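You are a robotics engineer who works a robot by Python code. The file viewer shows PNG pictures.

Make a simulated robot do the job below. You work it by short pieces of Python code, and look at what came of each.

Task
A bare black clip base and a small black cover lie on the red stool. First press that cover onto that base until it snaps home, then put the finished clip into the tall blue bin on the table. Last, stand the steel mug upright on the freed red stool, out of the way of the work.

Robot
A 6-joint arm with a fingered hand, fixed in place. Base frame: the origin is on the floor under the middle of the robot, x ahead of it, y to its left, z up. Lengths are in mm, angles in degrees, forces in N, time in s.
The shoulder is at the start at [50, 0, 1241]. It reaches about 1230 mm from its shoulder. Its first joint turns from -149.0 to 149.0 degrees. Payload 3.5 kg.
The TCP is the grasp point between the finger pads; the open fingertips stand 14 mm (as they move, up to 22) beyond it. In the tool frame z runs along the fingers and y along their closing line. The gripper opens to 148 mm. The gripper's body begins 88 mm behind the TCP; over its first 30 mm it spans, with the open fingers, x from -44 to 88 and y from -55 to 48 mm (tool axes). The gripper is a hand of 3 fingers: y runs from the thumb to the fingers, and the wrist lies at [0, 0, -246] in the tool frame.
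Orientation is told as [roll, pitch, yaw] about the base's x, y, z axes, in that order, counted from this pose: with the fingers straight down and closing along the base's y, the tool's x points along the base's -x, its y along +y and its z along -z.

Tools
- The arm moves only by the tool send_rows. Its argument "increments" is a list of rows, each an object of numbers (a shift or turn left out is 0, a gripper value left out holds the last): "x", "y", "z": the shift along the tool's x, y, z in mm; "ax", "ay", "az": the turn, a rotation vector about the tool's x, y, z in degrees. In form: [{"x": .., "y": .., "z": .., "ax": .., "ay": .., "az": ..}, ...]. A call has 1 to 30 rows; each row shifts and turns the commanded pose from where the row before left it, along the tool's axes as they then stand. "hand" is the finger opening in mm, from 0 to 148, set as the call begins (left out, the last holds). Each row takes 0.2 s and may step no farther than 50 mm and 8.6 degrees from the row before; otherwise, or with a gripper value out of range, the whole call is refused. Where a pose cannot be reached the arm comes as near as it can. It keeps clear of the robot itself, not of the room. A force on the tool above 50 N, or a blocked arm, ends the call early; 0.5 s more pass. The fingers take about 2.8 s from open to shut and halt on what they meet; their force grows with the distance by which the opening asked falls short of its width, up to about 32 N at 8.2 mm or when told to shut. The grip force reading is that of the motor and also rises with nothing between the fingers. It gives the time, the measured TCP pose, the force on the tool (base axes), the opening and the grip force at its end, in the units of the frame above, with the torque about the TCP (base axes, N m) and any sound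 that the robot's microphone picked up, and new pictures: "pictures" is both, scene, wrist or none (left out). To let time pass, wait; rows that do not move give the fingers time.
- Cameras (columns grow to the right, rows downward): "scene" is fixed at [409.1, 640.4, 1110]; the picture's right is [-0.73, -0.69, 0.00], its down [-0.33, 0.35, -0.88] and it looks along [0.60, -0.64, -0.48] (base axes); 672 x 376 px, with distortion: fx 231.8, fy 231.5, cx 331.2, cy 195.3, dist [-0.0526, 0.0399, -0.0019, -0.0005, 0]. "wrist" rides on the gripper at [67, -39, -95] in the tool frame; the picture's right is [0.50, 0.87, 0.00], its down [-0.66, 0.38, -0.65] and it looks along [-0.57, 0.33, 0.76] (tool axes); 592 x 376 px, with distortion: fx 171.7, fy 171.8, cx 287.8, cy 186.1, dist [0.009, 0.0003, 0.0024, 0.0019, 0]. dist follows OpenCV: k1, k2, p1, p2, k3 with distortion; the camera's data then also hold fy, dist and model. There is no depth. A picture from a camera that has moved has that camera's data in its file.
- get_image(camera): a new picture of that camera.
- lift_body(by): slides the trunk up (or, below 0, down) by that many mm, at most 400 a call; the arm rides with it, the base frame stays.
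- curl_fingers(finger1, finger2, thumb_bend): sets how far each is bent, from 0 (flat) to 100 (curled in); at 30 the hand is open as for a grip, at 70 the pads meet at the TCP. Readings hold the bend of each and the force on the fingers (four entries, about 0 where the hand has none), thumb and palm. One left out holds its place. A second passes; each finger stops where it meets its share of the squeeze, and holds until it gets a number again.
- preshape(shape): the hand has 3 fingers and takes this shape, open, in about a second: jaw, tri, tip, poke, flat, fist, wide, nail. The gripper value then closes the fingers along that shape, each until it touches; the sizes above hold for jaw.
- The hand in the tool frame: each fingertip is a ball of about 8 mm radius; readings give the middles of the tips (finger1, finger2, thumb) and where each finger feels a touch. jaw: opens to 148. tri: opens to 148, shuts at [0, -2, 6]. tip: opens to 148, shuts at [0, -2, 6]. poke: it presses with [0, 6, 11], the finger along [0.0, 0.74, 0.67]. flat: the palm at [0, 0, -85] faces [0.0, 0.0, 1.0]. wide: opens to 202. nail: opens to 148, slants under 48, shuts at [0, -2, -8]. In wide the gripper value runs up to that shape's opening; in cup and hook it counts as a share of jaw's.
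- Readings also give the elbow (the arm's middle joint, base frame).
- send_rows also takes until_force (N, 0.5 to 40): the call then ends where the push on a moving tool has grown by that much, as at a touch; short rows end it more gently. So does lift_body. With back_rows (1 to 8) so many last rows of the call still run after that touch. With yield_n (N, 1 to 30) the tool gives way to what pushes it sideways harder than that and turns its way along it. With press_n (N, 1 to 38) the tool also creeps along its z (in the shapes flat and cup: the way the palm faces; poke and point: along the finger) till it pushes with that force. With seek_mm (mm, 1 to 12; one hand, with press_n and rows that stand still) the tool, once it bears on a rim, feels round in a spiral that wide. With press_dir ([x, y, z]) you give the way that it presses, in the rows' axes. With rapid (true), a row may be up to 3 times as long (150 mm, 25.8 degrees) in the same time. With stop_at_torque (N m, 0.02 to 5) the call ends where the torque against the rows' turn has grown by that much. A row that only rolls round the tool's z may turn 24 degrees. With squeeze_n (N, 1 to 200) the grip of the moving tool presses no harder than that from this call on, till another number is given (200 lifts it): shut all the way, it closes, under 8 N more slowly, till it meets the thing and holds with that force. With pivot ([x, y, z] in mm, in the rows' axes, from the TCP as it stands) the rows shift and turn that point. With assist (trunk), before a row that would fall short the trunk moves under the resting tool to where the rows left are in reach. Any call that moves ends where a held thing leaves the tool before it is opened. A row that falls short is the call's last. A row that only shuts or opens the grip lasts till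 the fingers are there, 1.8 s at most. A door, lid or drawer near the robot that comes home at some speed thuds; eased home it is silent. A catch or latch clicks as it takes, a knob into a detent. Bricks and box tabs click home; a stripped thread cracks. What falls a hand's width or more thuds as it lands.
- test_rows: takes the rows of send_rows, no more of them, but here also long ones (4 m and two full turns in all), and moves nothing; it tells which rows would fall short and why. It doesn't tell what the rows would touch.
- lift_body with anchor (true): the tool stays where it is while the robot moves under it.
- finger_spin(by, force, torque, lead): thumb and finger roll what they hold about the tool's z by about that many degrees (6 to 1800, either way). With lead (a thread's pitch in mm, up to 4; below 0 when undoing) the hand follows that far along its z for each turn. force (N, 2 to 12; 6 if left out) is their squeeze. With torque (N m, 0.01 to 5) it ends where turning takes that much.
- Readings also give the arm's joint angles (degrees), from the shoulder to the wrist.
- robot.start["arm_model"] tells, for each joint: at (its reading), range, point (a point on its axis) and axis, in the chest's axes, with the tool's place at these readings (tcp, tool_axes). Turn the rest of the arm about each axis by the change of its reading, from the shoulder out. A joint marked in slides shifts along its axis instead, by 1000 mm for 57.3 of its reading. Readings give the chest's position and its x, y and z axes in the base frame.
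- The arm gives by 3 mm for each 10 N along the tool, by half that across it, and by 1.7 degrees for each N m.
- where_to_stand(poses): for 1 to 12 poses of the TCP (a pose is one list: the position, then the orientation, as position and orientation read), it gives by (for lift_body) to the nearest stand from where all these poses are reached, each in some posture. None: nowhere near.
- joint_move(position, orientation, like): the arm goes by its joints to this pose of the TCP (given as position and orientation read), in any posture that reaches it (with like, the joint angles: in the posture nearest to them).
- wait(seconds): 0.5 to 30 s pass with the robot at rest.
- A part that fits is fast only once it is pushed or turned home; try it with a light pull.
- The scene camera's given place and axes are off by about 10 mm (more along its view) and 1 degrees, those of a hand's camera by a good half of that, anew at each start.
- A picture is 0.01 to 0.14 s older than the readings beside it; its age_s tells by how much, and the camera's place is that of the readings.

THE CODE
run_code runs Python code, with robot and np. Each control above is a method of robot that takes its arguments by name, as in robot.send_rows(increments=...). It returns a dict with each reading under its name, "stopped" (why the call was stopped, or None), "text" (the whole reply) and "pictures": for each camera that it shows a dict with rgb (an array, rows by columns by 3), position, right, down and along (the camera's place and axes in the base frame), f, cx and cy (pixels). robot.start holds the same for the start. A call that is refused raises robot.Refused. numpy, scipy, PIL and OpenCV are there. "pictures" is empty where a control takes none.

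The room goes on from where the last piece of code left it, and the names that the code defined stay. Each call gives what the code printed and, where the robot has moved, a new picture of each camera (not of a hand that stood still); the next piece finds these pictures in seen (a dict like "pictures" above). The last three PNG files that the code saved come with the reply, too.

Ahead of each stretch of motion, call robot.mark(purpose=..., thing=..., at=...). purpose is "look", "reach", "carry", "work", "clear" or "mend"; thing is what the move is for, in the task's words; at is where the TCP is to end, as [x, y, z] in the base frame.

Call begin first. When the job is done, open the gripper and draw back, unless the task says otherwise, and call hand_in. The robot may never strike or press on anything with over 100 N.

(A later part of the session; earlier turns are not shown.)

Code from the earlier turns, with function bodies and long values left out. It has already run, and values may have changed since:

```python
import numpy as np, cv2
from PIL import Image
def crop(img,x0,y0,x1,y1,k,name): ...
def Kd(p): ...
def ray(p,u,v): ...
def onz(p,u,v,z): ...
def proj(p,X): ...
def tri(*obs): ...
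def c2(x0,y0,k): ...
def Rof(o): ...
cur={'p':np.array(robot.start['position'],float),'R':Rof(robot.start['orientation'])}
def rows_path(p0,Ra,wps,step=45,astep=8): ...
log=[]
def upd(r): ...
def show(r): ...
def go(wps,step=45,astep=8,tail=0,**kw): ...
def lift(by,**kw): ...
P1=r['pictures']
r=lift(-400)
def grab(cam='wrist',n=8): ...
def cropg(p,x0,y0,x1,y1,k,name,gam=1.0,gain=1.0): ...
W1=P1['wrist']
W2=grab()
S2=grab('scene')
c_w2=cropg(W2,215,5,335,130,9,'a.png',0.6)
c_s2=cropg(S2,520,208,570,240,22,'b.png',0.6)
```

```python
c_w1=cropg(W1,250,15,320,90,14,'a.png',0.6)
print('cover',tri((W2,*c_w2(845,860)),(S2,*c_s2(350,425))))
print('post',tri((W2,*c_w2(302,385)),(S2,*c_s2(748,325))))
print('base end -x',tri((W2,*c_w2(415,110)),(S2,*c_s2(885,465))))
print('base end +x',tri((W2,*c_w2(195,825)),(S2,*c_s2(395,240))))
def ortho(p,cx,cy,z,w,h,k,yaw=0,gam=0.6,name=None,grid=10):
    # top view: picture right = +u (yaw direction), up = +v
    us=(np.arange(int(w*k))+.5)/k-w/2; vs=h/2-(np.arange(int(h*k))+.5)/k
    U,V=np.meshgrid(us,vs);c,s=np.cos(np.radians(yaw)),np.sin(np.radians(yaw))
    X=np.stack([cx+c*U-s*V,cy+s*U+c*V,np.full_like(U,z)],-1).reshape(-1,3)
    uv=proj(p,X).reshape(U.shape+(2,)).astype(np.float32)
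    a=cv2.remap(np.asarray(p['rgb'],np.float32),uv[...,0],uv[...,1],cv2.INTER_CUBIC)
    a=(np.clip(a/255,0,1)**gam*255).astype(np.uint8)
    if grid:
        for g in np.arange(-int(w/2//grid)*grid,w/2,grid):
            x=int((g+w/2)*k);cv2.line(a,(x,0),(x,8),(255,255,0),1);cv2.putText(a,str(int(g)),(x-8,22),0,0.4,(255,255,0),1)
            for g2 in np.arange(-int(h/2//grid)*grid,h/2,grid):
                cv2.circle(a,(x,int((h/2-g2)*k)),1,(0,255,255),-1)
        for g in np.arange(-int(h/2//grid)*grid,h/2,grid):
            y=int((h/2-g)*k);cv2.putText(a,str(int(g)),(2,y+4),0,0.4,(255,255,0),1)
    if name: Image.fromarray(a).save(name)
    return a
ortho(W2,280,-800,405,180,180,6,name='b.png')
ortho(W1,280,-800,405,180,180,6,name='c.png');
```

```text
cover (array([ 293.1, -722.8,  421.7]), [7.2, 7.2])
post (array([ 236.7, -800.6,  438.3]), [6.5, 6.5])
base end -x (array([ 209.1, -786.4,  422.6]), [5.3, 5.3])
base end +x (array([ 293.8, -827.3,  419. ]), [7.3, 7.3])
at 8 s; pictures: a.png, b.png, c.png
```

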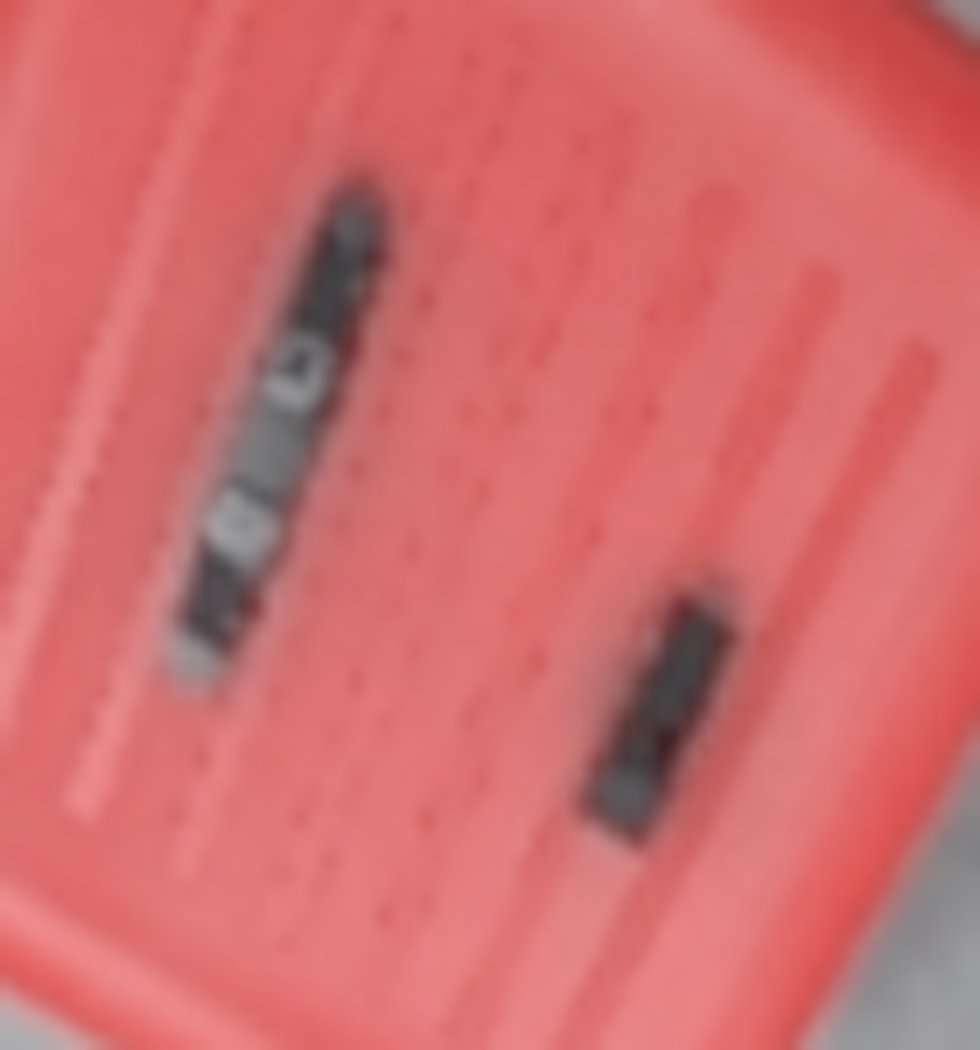

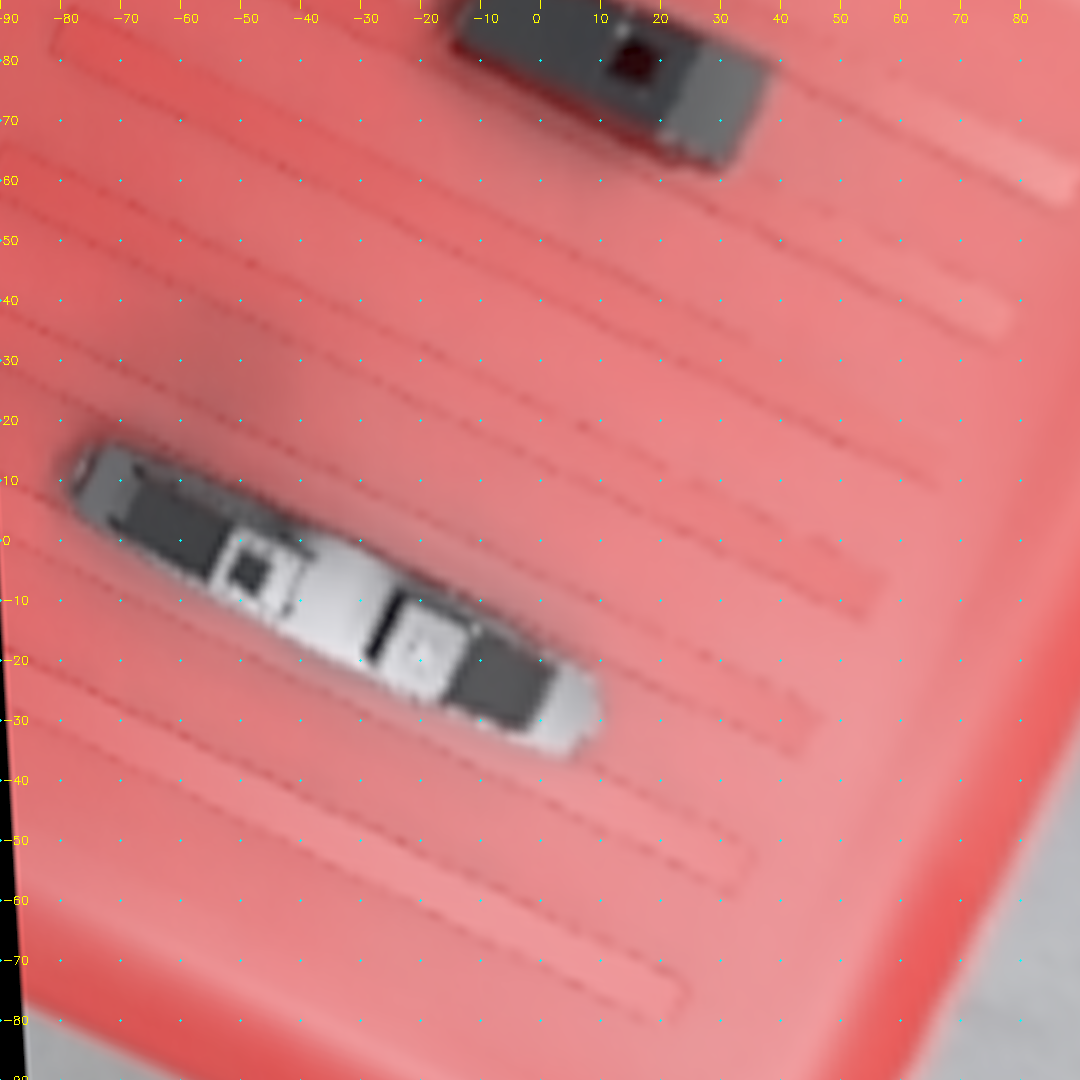

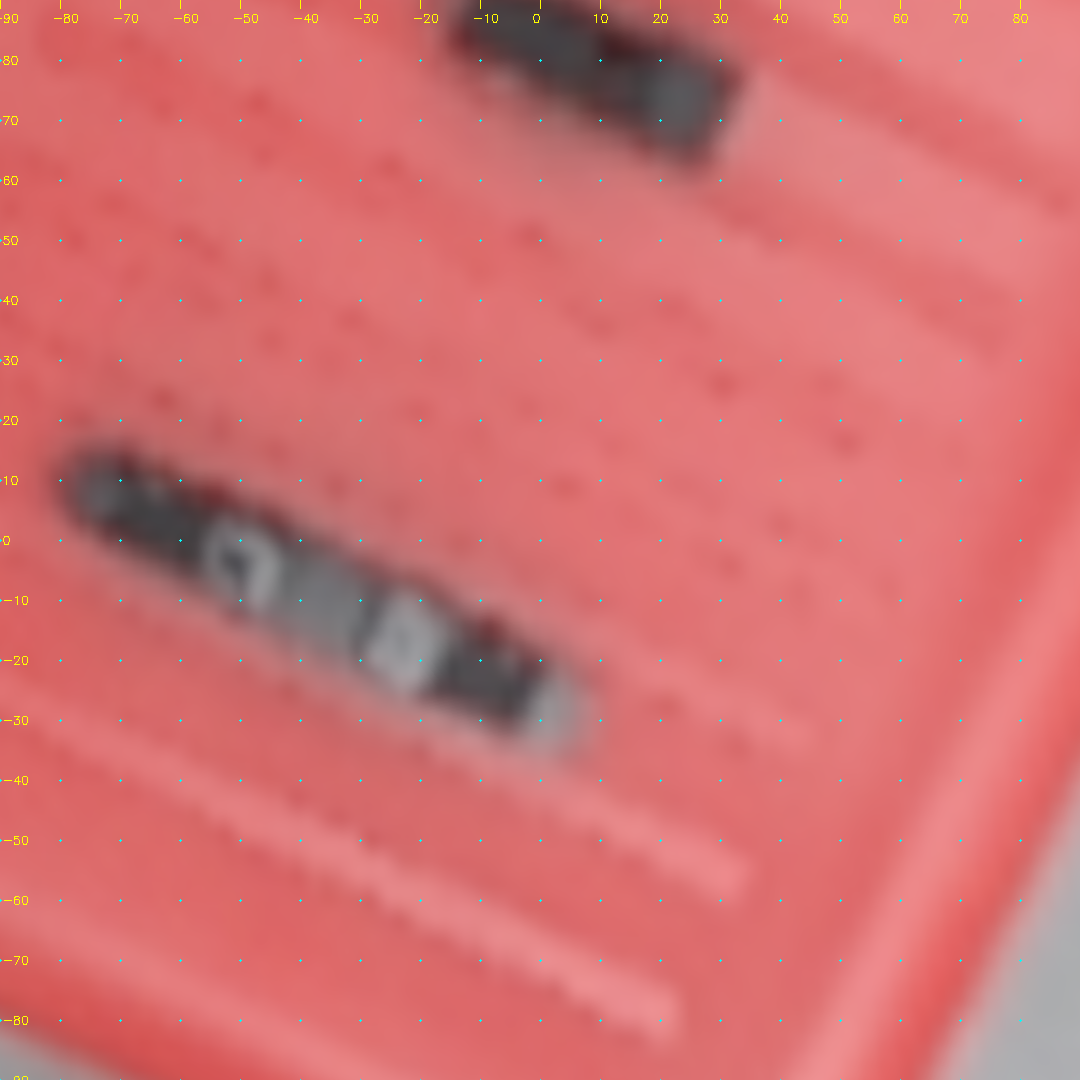

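```python
robot.mark(purpose='reach',thing='small black cover',at=[280,-742,475])
r=go([((280,-742,475),(0,0,-25))],step=18);show(r)
W3=grab()
c_w3=cropg(W3,170,0,390,190,6,'a.png',0.6)
```

```text
stopped None
t: 8.5
position: [297.1, -750.9, 595.5]
orientation: [0.1, 0.2, -27.0]
force: [-0.3, 0.3, 0.0]
wrist_torque: [-0.01, -0.02, 0.0]
finger_gap: 147.8
grip_force: 0.1
shape: jaw
bend: [30.0, 30.0, 30.0]
finger forces: [0.0, 0.1, 0.1, 0.0, 0.0, 0.0]
fingertips: [[70.5, 40.9, 5.8], [-71.6, 41.0, 6.4], [-0.3, -82.7, 5.5]]
joint angles: [71.7, 0.0, 10.1, 10.1, 0.0, -90.2, -134.7]
elbow: [267.4, -657.3, 842.4]
out of reach, approached as far as the arm can: row 1 (row 1: the arm can't take that pose from this posture; short by 17.0 mm and 0.0 degrees)
joints allow a turn about the tool's z of: [300.0, -30.0]
trunk travel left (down, up): [-356.0, 614.0]
chest position: [-0.7, -0.4, 841.7]
chest axes: [[1.0, 0.0, 0.0], [0.0, 1.0, 0.0001], [0.0, -0.0001, 1.0]]
at 9 s; pictures: scene, wrist, a.png
```

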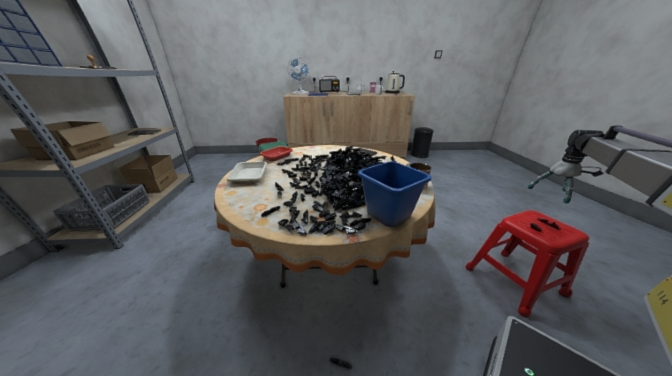

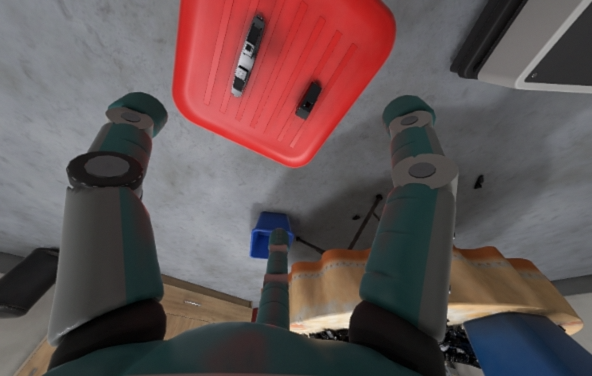

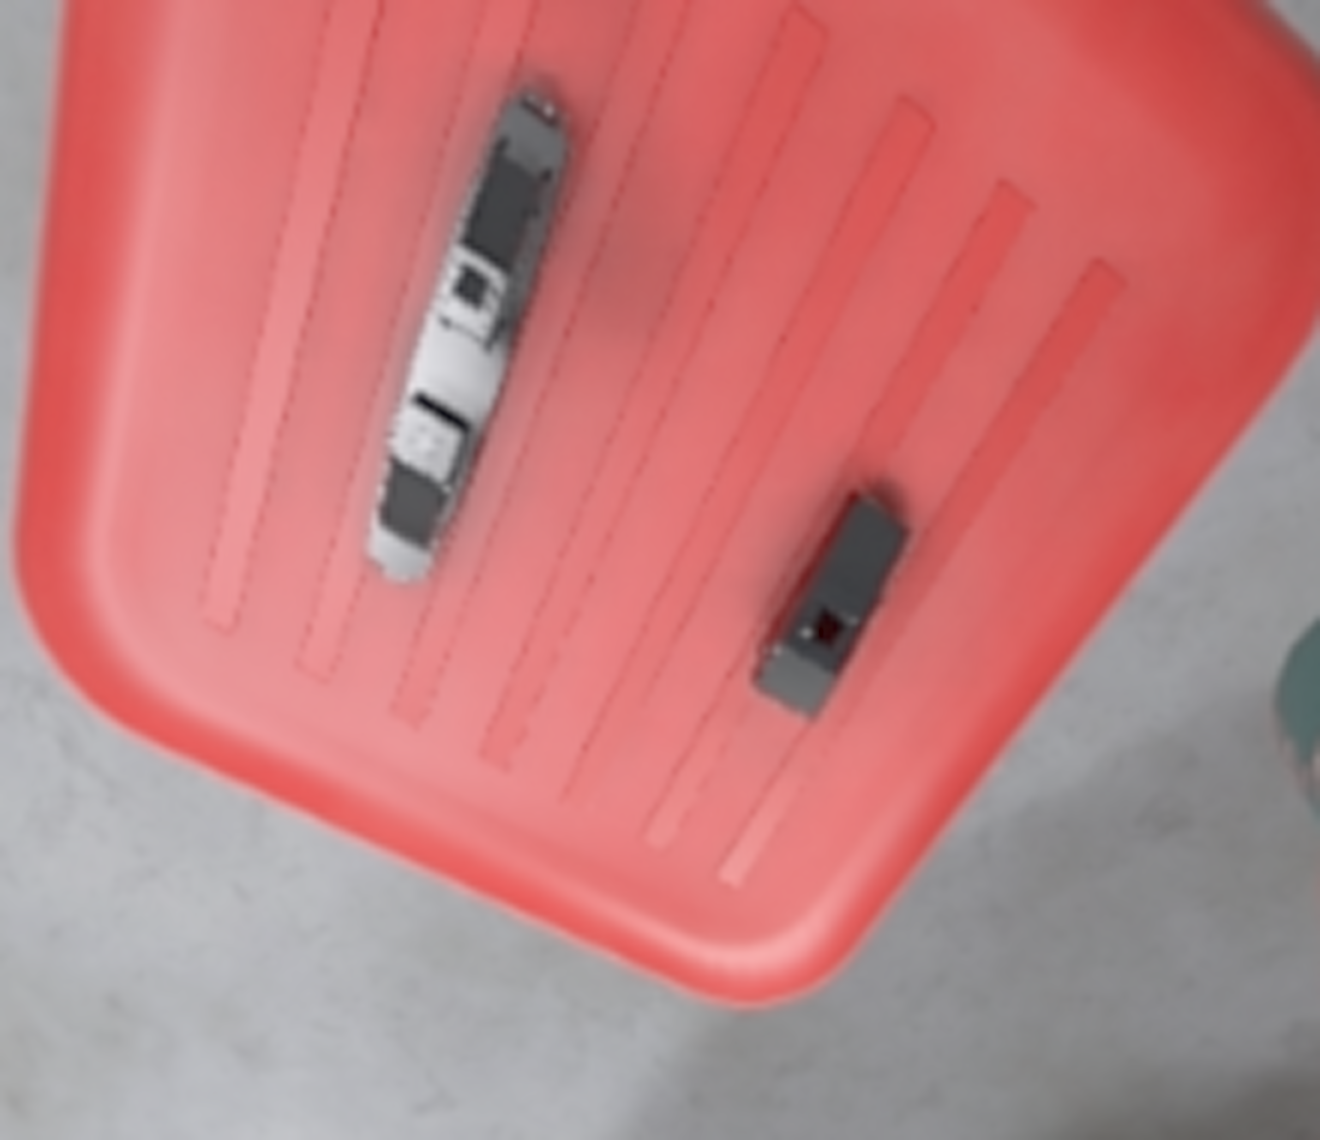

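```python
def flat(wps,step=45,astep=8,tail=0,**kw):
    # level moves from the measured pose; wps: (x,y,yaw[,step])
    p=cur['pm'].copy();yaw=cur['r']['orientation'][2]
    W=[((w[0],w[1],p[2]),(0,0,w[2]))+tuple(w[3:]) for w in wps]
    rows=rows_path(p,Rof((0,0,yaw)),W,step,astep)+[dict(x=0)]*tail
    for q in rows:
        for k in ('z','ax','ay'): q.pop(k,None)
    return upd(robot.send_rows(increments=rows,**kw))
def lift(by,**kw): return upd(robot.lift_body(by=float(by),**kw))
def brief(r):
    print('t',r['t'],'stopped',r['stopped'],'pos',r['position'],r['orientation'],'F',r['force'],'T',r['wrist_torque'],'gap',r['finger_gap'],'grip',r['grip_force'],'ff',r['finger forces'],'tips',r['fingertips'])
    known=('t:','position','orientation','force','wrist_torque','finger_gap','grip_force','shape','bend','finger forces','fingertips','joint angles','elbow','trunk travel','chest','joints allow')
    for l in r['text'].split('\n'):
        if not l.startswith(known): print('   >>',l)
robot.mark(purpose='reach',thing='small black cover',at=[297,-751,490])
r=lift(-105);brief(r)
W3=grab()
c_w3=cropg(W3,170,0,390,190,6,'a.png',0.6)
```

```text
t 10.3 stopped None pos [297.6, -751.0, 490.4] [0.1, 0.2, -27.0] F [-0.4, 0.6, -0.4] T [-0.06, 0.02, 0.0] gap 147.8 grip 0.1 ff [0.0, 0.1, 0.0, 0.0, 0.0, 0.0] tips [[70.5, 40.9, 5.8], [-71.6, 41.0, 6.4], [-0.3, -82.7, 5.5]]
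at 10 s; pictures: scene, wrist, a.png
```

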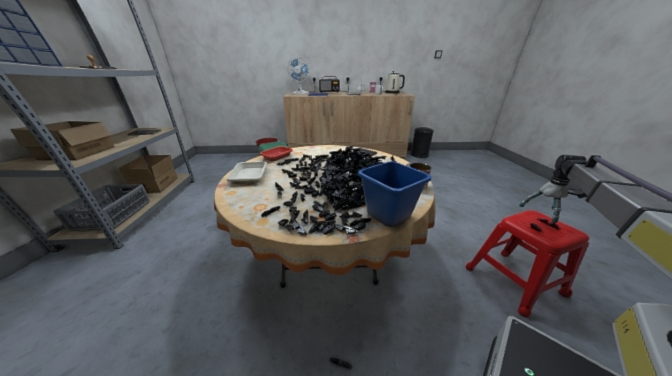

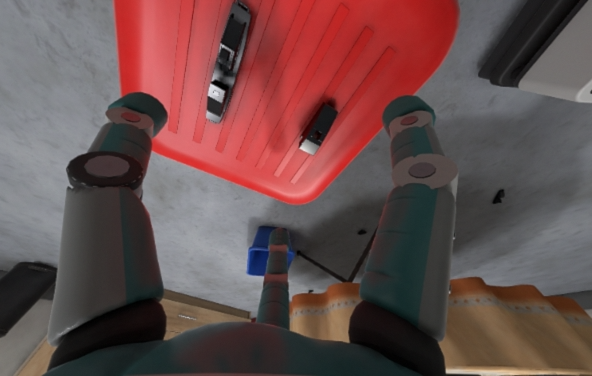

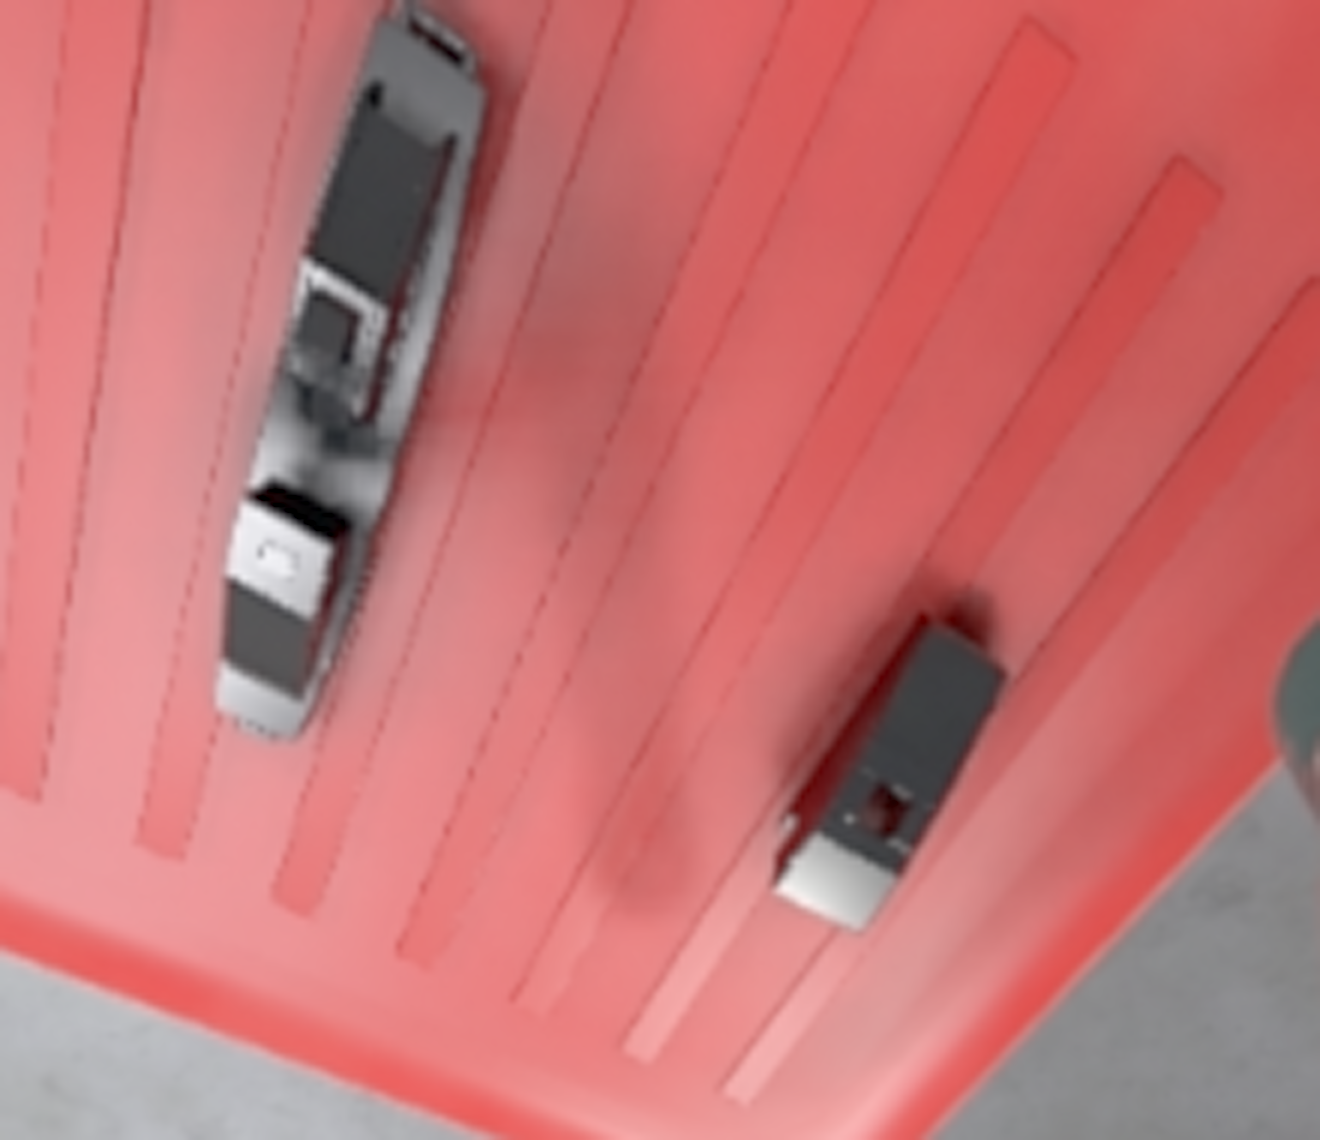

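```python
def orthof(p,cx,cy,z,w,h,k,yaw=0):
    us=(np.arange(int(w*k))+.5)/k-w/2; vs=h/2-(np.arange(int(h*k))+.5)/k
    U,V=np.meshgrid(us,vs);c,s=np.cos(np.radians(yaw)),np.sin(np.radians(yaw))
    X=np.stack([cx+c*U-s*V,cy+s*U+c*V,np.full_like(U,z)],-1).reshape(-1,3)
    uv=proj(p,X).reshape(U.shape+(2,)).astype(np.float32)
    return cv2.remap(np.asarray(p['rgb'],np.float32),uv[...,0],uv[...,1],cv2.INTER_CUBIC)
for z in (385,390,395,400,405,410,415,420):
    A=orthof(W2,290,-770,z,160,120,2,-24)[...,1];B=orthof(W3,290,-770,z,160,120,2,-24)[...,1]
    hp=lambda a:np.clip(cv2.GaussianBlur(a,(0,0),1.5)-cv2.GaussianBlur(a,(0,0),5),-2,2)
    print(z,np.corrcoef(hp(A).ravel(),hp(B).ravel())[0,1])
ortho(W2,280,-780,405,220,180,5,yaw=-24,name='a.png')
ortho(W3,280,-780,405,220,180,5,yaw=-24,name='b.png');
```

```text
385 0.43850838158176814
390 0.4974544895537752
395 0.5539962587223638
400 0.5742707861131533
405 0.5215550690423773
410 0.3955462805849516
415 0.280132114140718
420 0.18014852543526189
at 10 s; pictures: a.png, b.png
```

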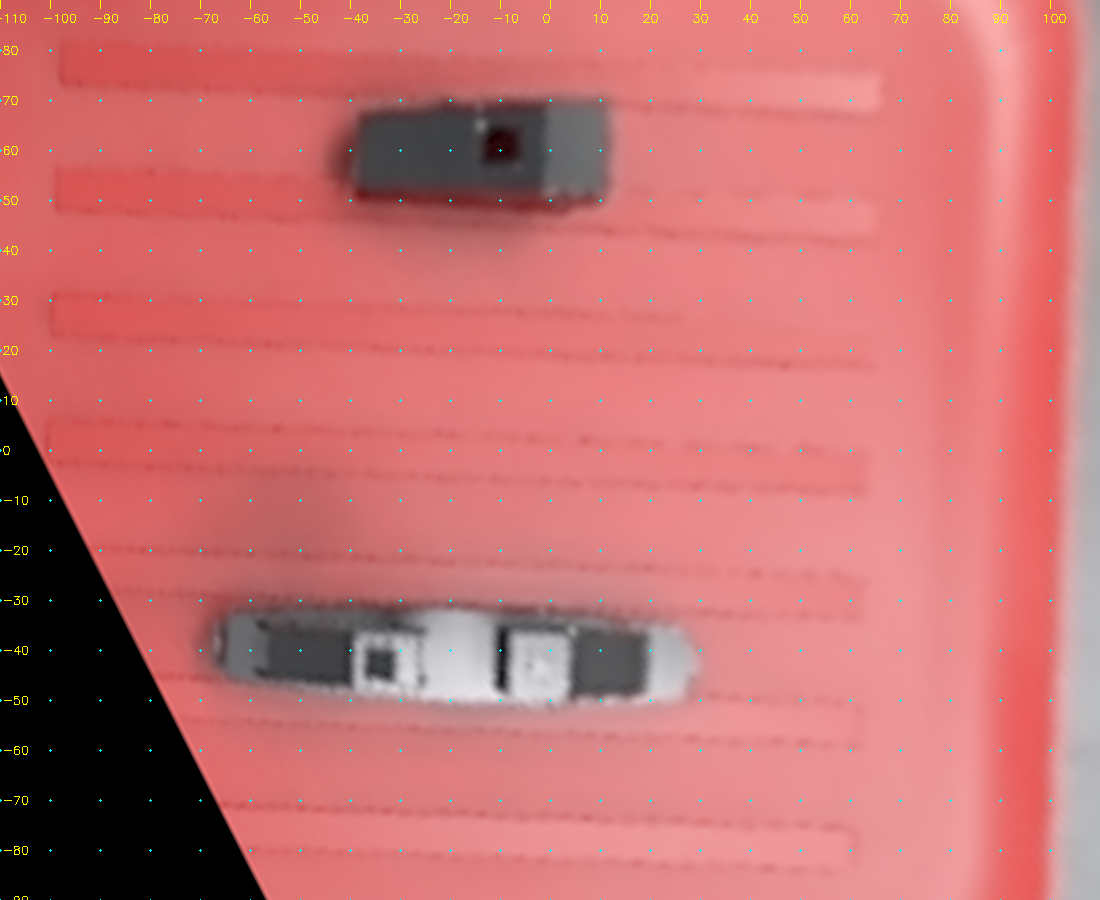

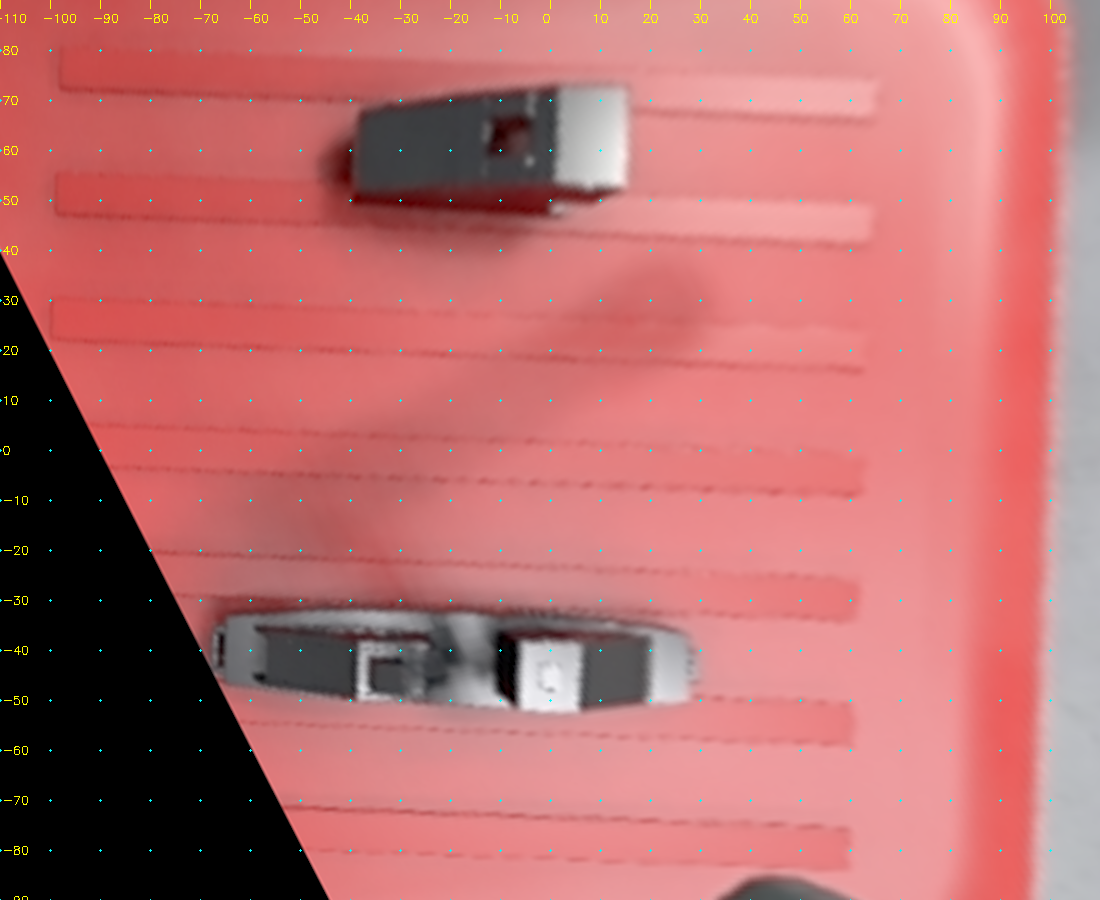

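```python
robot.mark(purpose='reach',thing='small black cover',at=[291,-717,490])
r=flat([(291,-717,-25)],step=6,tail=2,hand=50);brief(r)
W4=grab()
c_w4=cropg(W4,170,0,390,190,6,'a.png',0.6)
```

```text
t 12.5 stopped None pos [293.0, -716.2, 490.1] [0.1, -0.1, -25.1] F [0.5, 0.1, -1.0] T [-0.07, 0.01, -0.04] gap 50.1 grip 0.1 ff [0.0, 0.0, 0.0, 0.0, 0.0, 0.0] tips [[24.1, 14.9, 4.8], [-23.6, 13.7, 5.2], [-0.7, -34.6, 4.7]]
   >> mean force: [0.01, 0.13, -0.02]
at 12 s; pictures: scene, wrist, a.png
```

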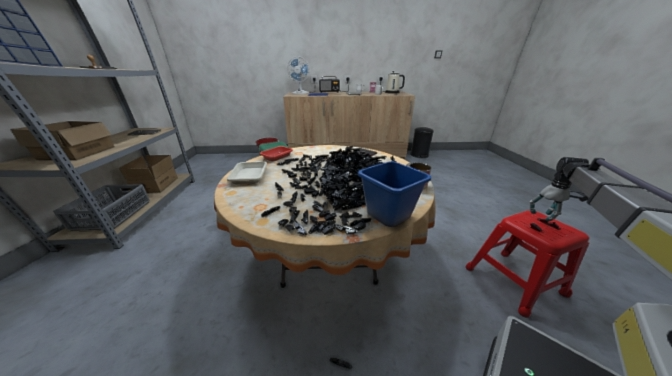

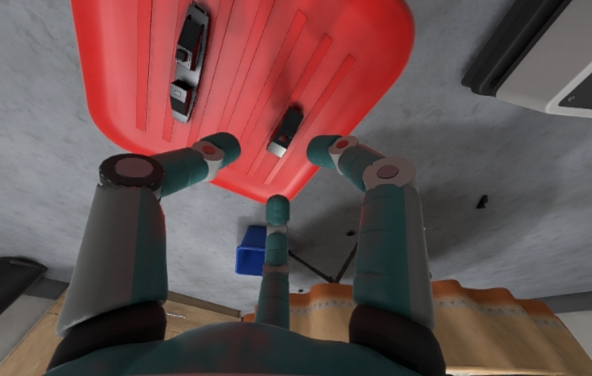

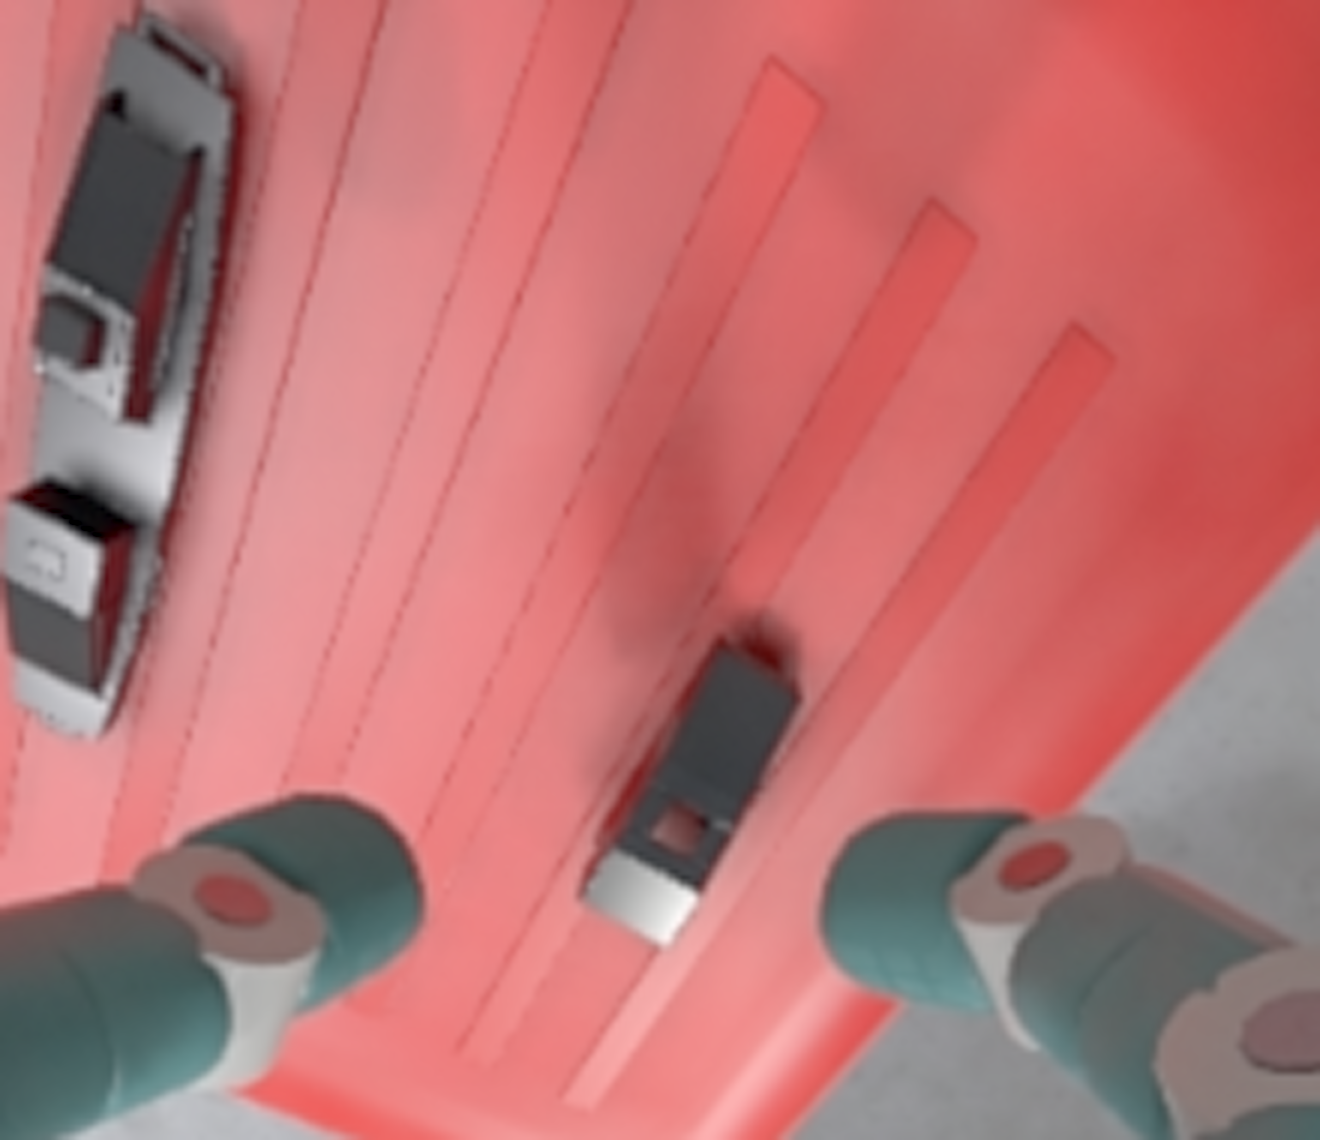

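```python
W4=grab(n=16)
def cropt(p,x0,y0,x1,y1,k,name=None,gam=0.6,gain=1.0,pts=None,step=5):
    a=np.asarray(p['rgb'],float)[y0:y1,x0:x1]/255
    a=cv2.resize(a,None,fx=k,fy=k,interpolation=cv2.INTER_LANCZOS4)
    a=np.ascontiguousarray(np.clip(np.clip(a*gain,0,1)**gam*255,0,255).astype(np.uint8))
    for u in range((x0//step+1)*step,x1,step):
        x=int((u-x0+.5)*k);cv2.line(a,(x,0),(x,6),(255,255,0),1);cv2.putText(a,str(u),(x-10,18),0,0.38,(255,255,0),1)
    for v in range((y0//step+1)*step,y1,step):
        y=int((v-y0+.5)*k);cv2.line(a,(0,y),(6,y),(255,255,0),1);cv2.putText(a,str(v),(8,y+4),0,0.38,(255,255,0),1)
    if name: Image.fromarray(a).save(name)
    return a
cropt(W4,255,95,315,165,15,'a.png',0.5)
cropt(W4,162,0,222,80,14,'b.png',0.5)
cropt(W3,290,90,350,160,15,'c.png',0.5);
```

```text
at 12 s; pictures: a.png, b.png, c.png
```

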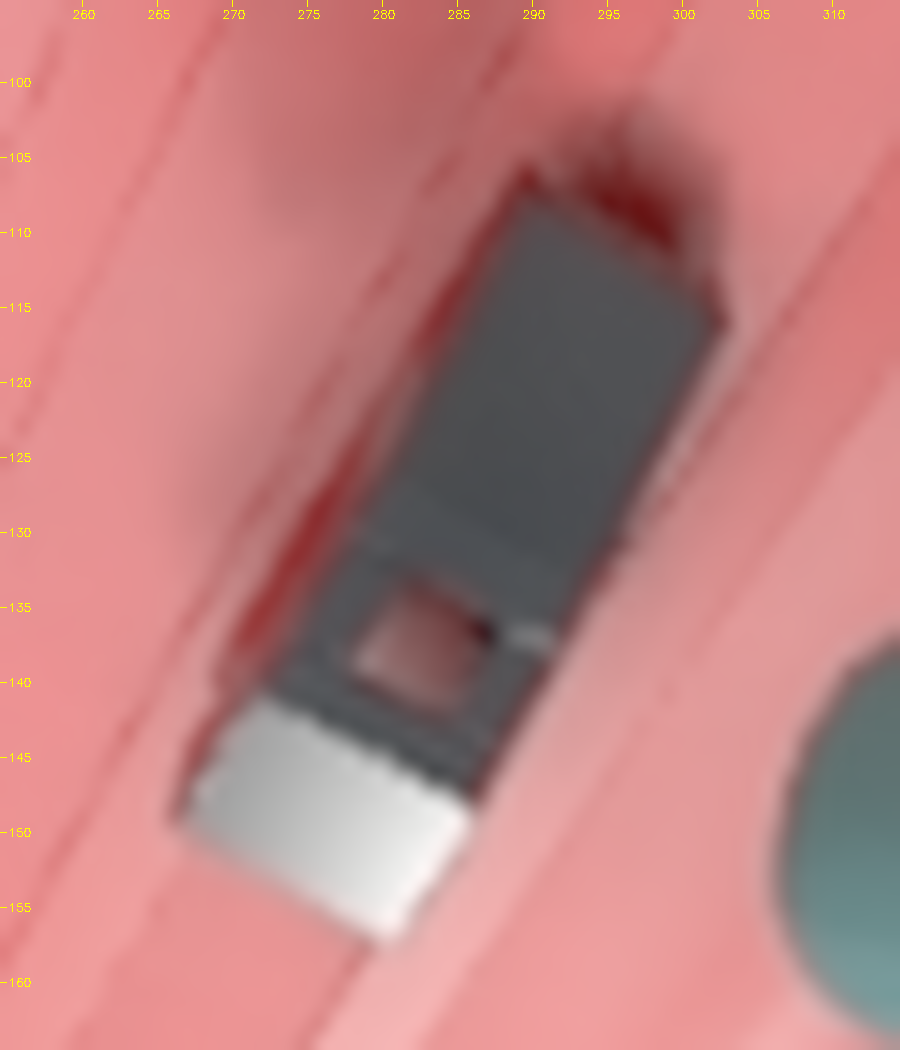

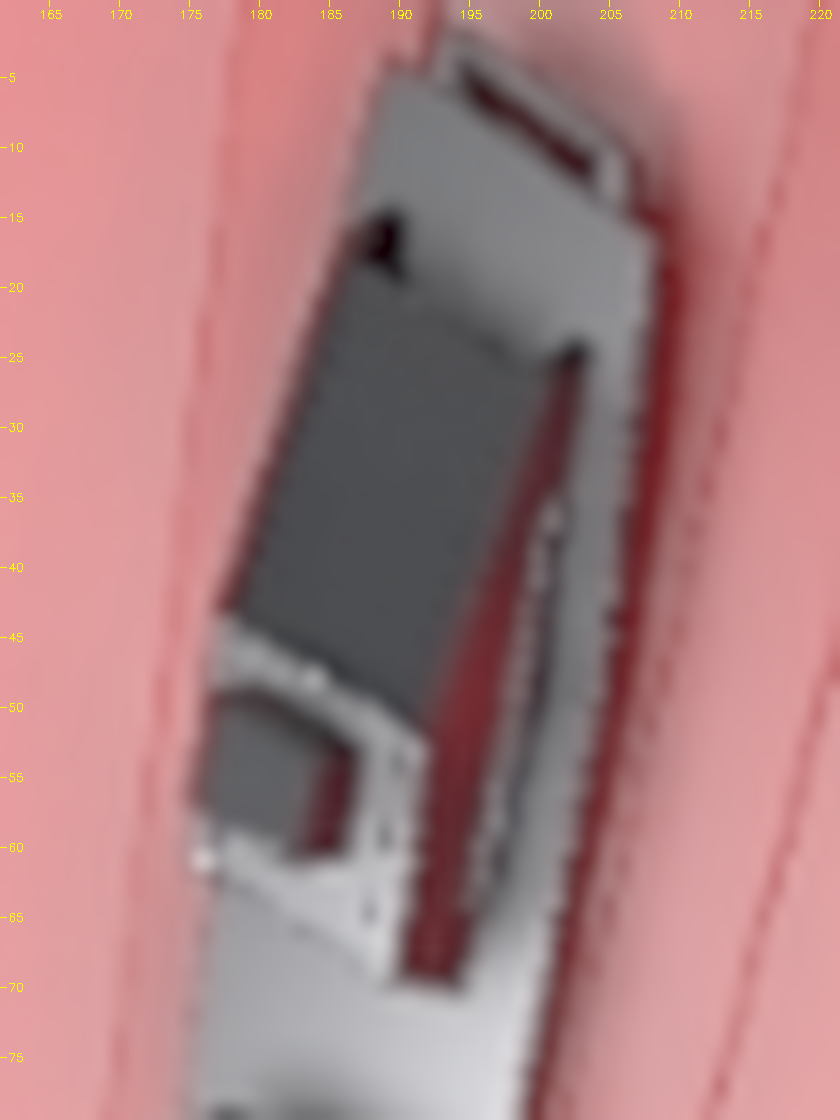

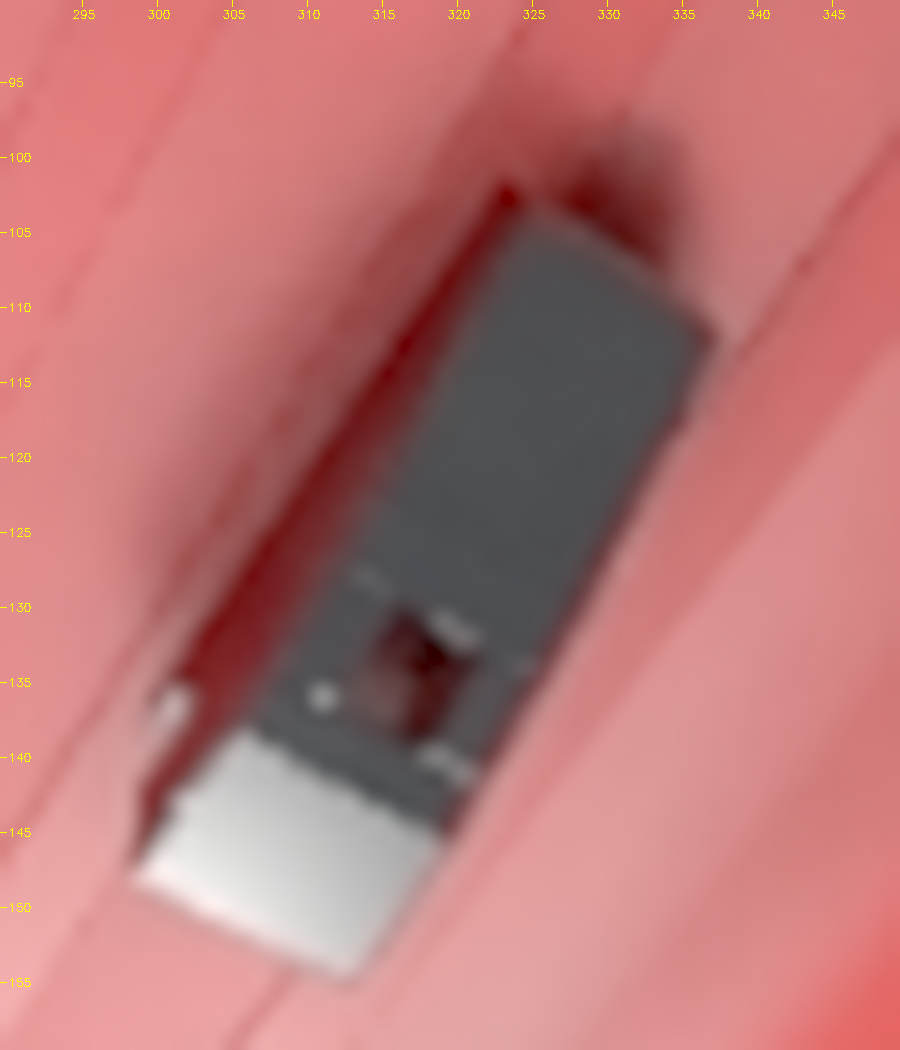

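```python
cropt(W3,200,0,260,80,14,'a.png',0.5)
A=cropt(W3,197,70,242,130,14,None,0.5);B=cropt(W4,162,70,207,130,14,None,0.5)
Image.fromarray(np.hstack([A,B])).save('b.png')
A=cropt(W2,225,8,272,102,11,None,0.5);B=cropt(W2,285,56,332,150,11,None,0.5)
Image.fromarray(np.hstack([A,B])).save('c.png')
cov={'FL':((324.5,102.8),(290.2,107.5)),'FR':((337.4,111.8),(303.0,115.8)),'ML':((305.7,138.0),(272.0,140.5)),'MR':((319.6,145.5),(286.3,148.5)),'RL':((298.2,148.0),(266.4,149.5)),'RR':((312.8,155.5),(280.6,157.8))}
for k,(a,b) in cov.items(): print(k,tri((W3,*a),(W4,*b)))
```

```text
FL (array([ 266.9, -716.2,  400.8]), [0.8, 0.8])
FR (array([ 273.3, -702.5,  404.5]), [0.3, 0.3])
ML (array([ 297.7, -732.7,  415.6]), [0.2, 0.2])
MR (array([ 304.8, -717. ,  417.3]), [0.2, 0.2])
RL (array([ 312.3, -739. ,  410.2]), [0.1, 0.1])
RR (array([ 317.5, -722.4,  416.9]), [0.0, 0.0])
at 12 s; pictures: a.png, b.png, c.png
```

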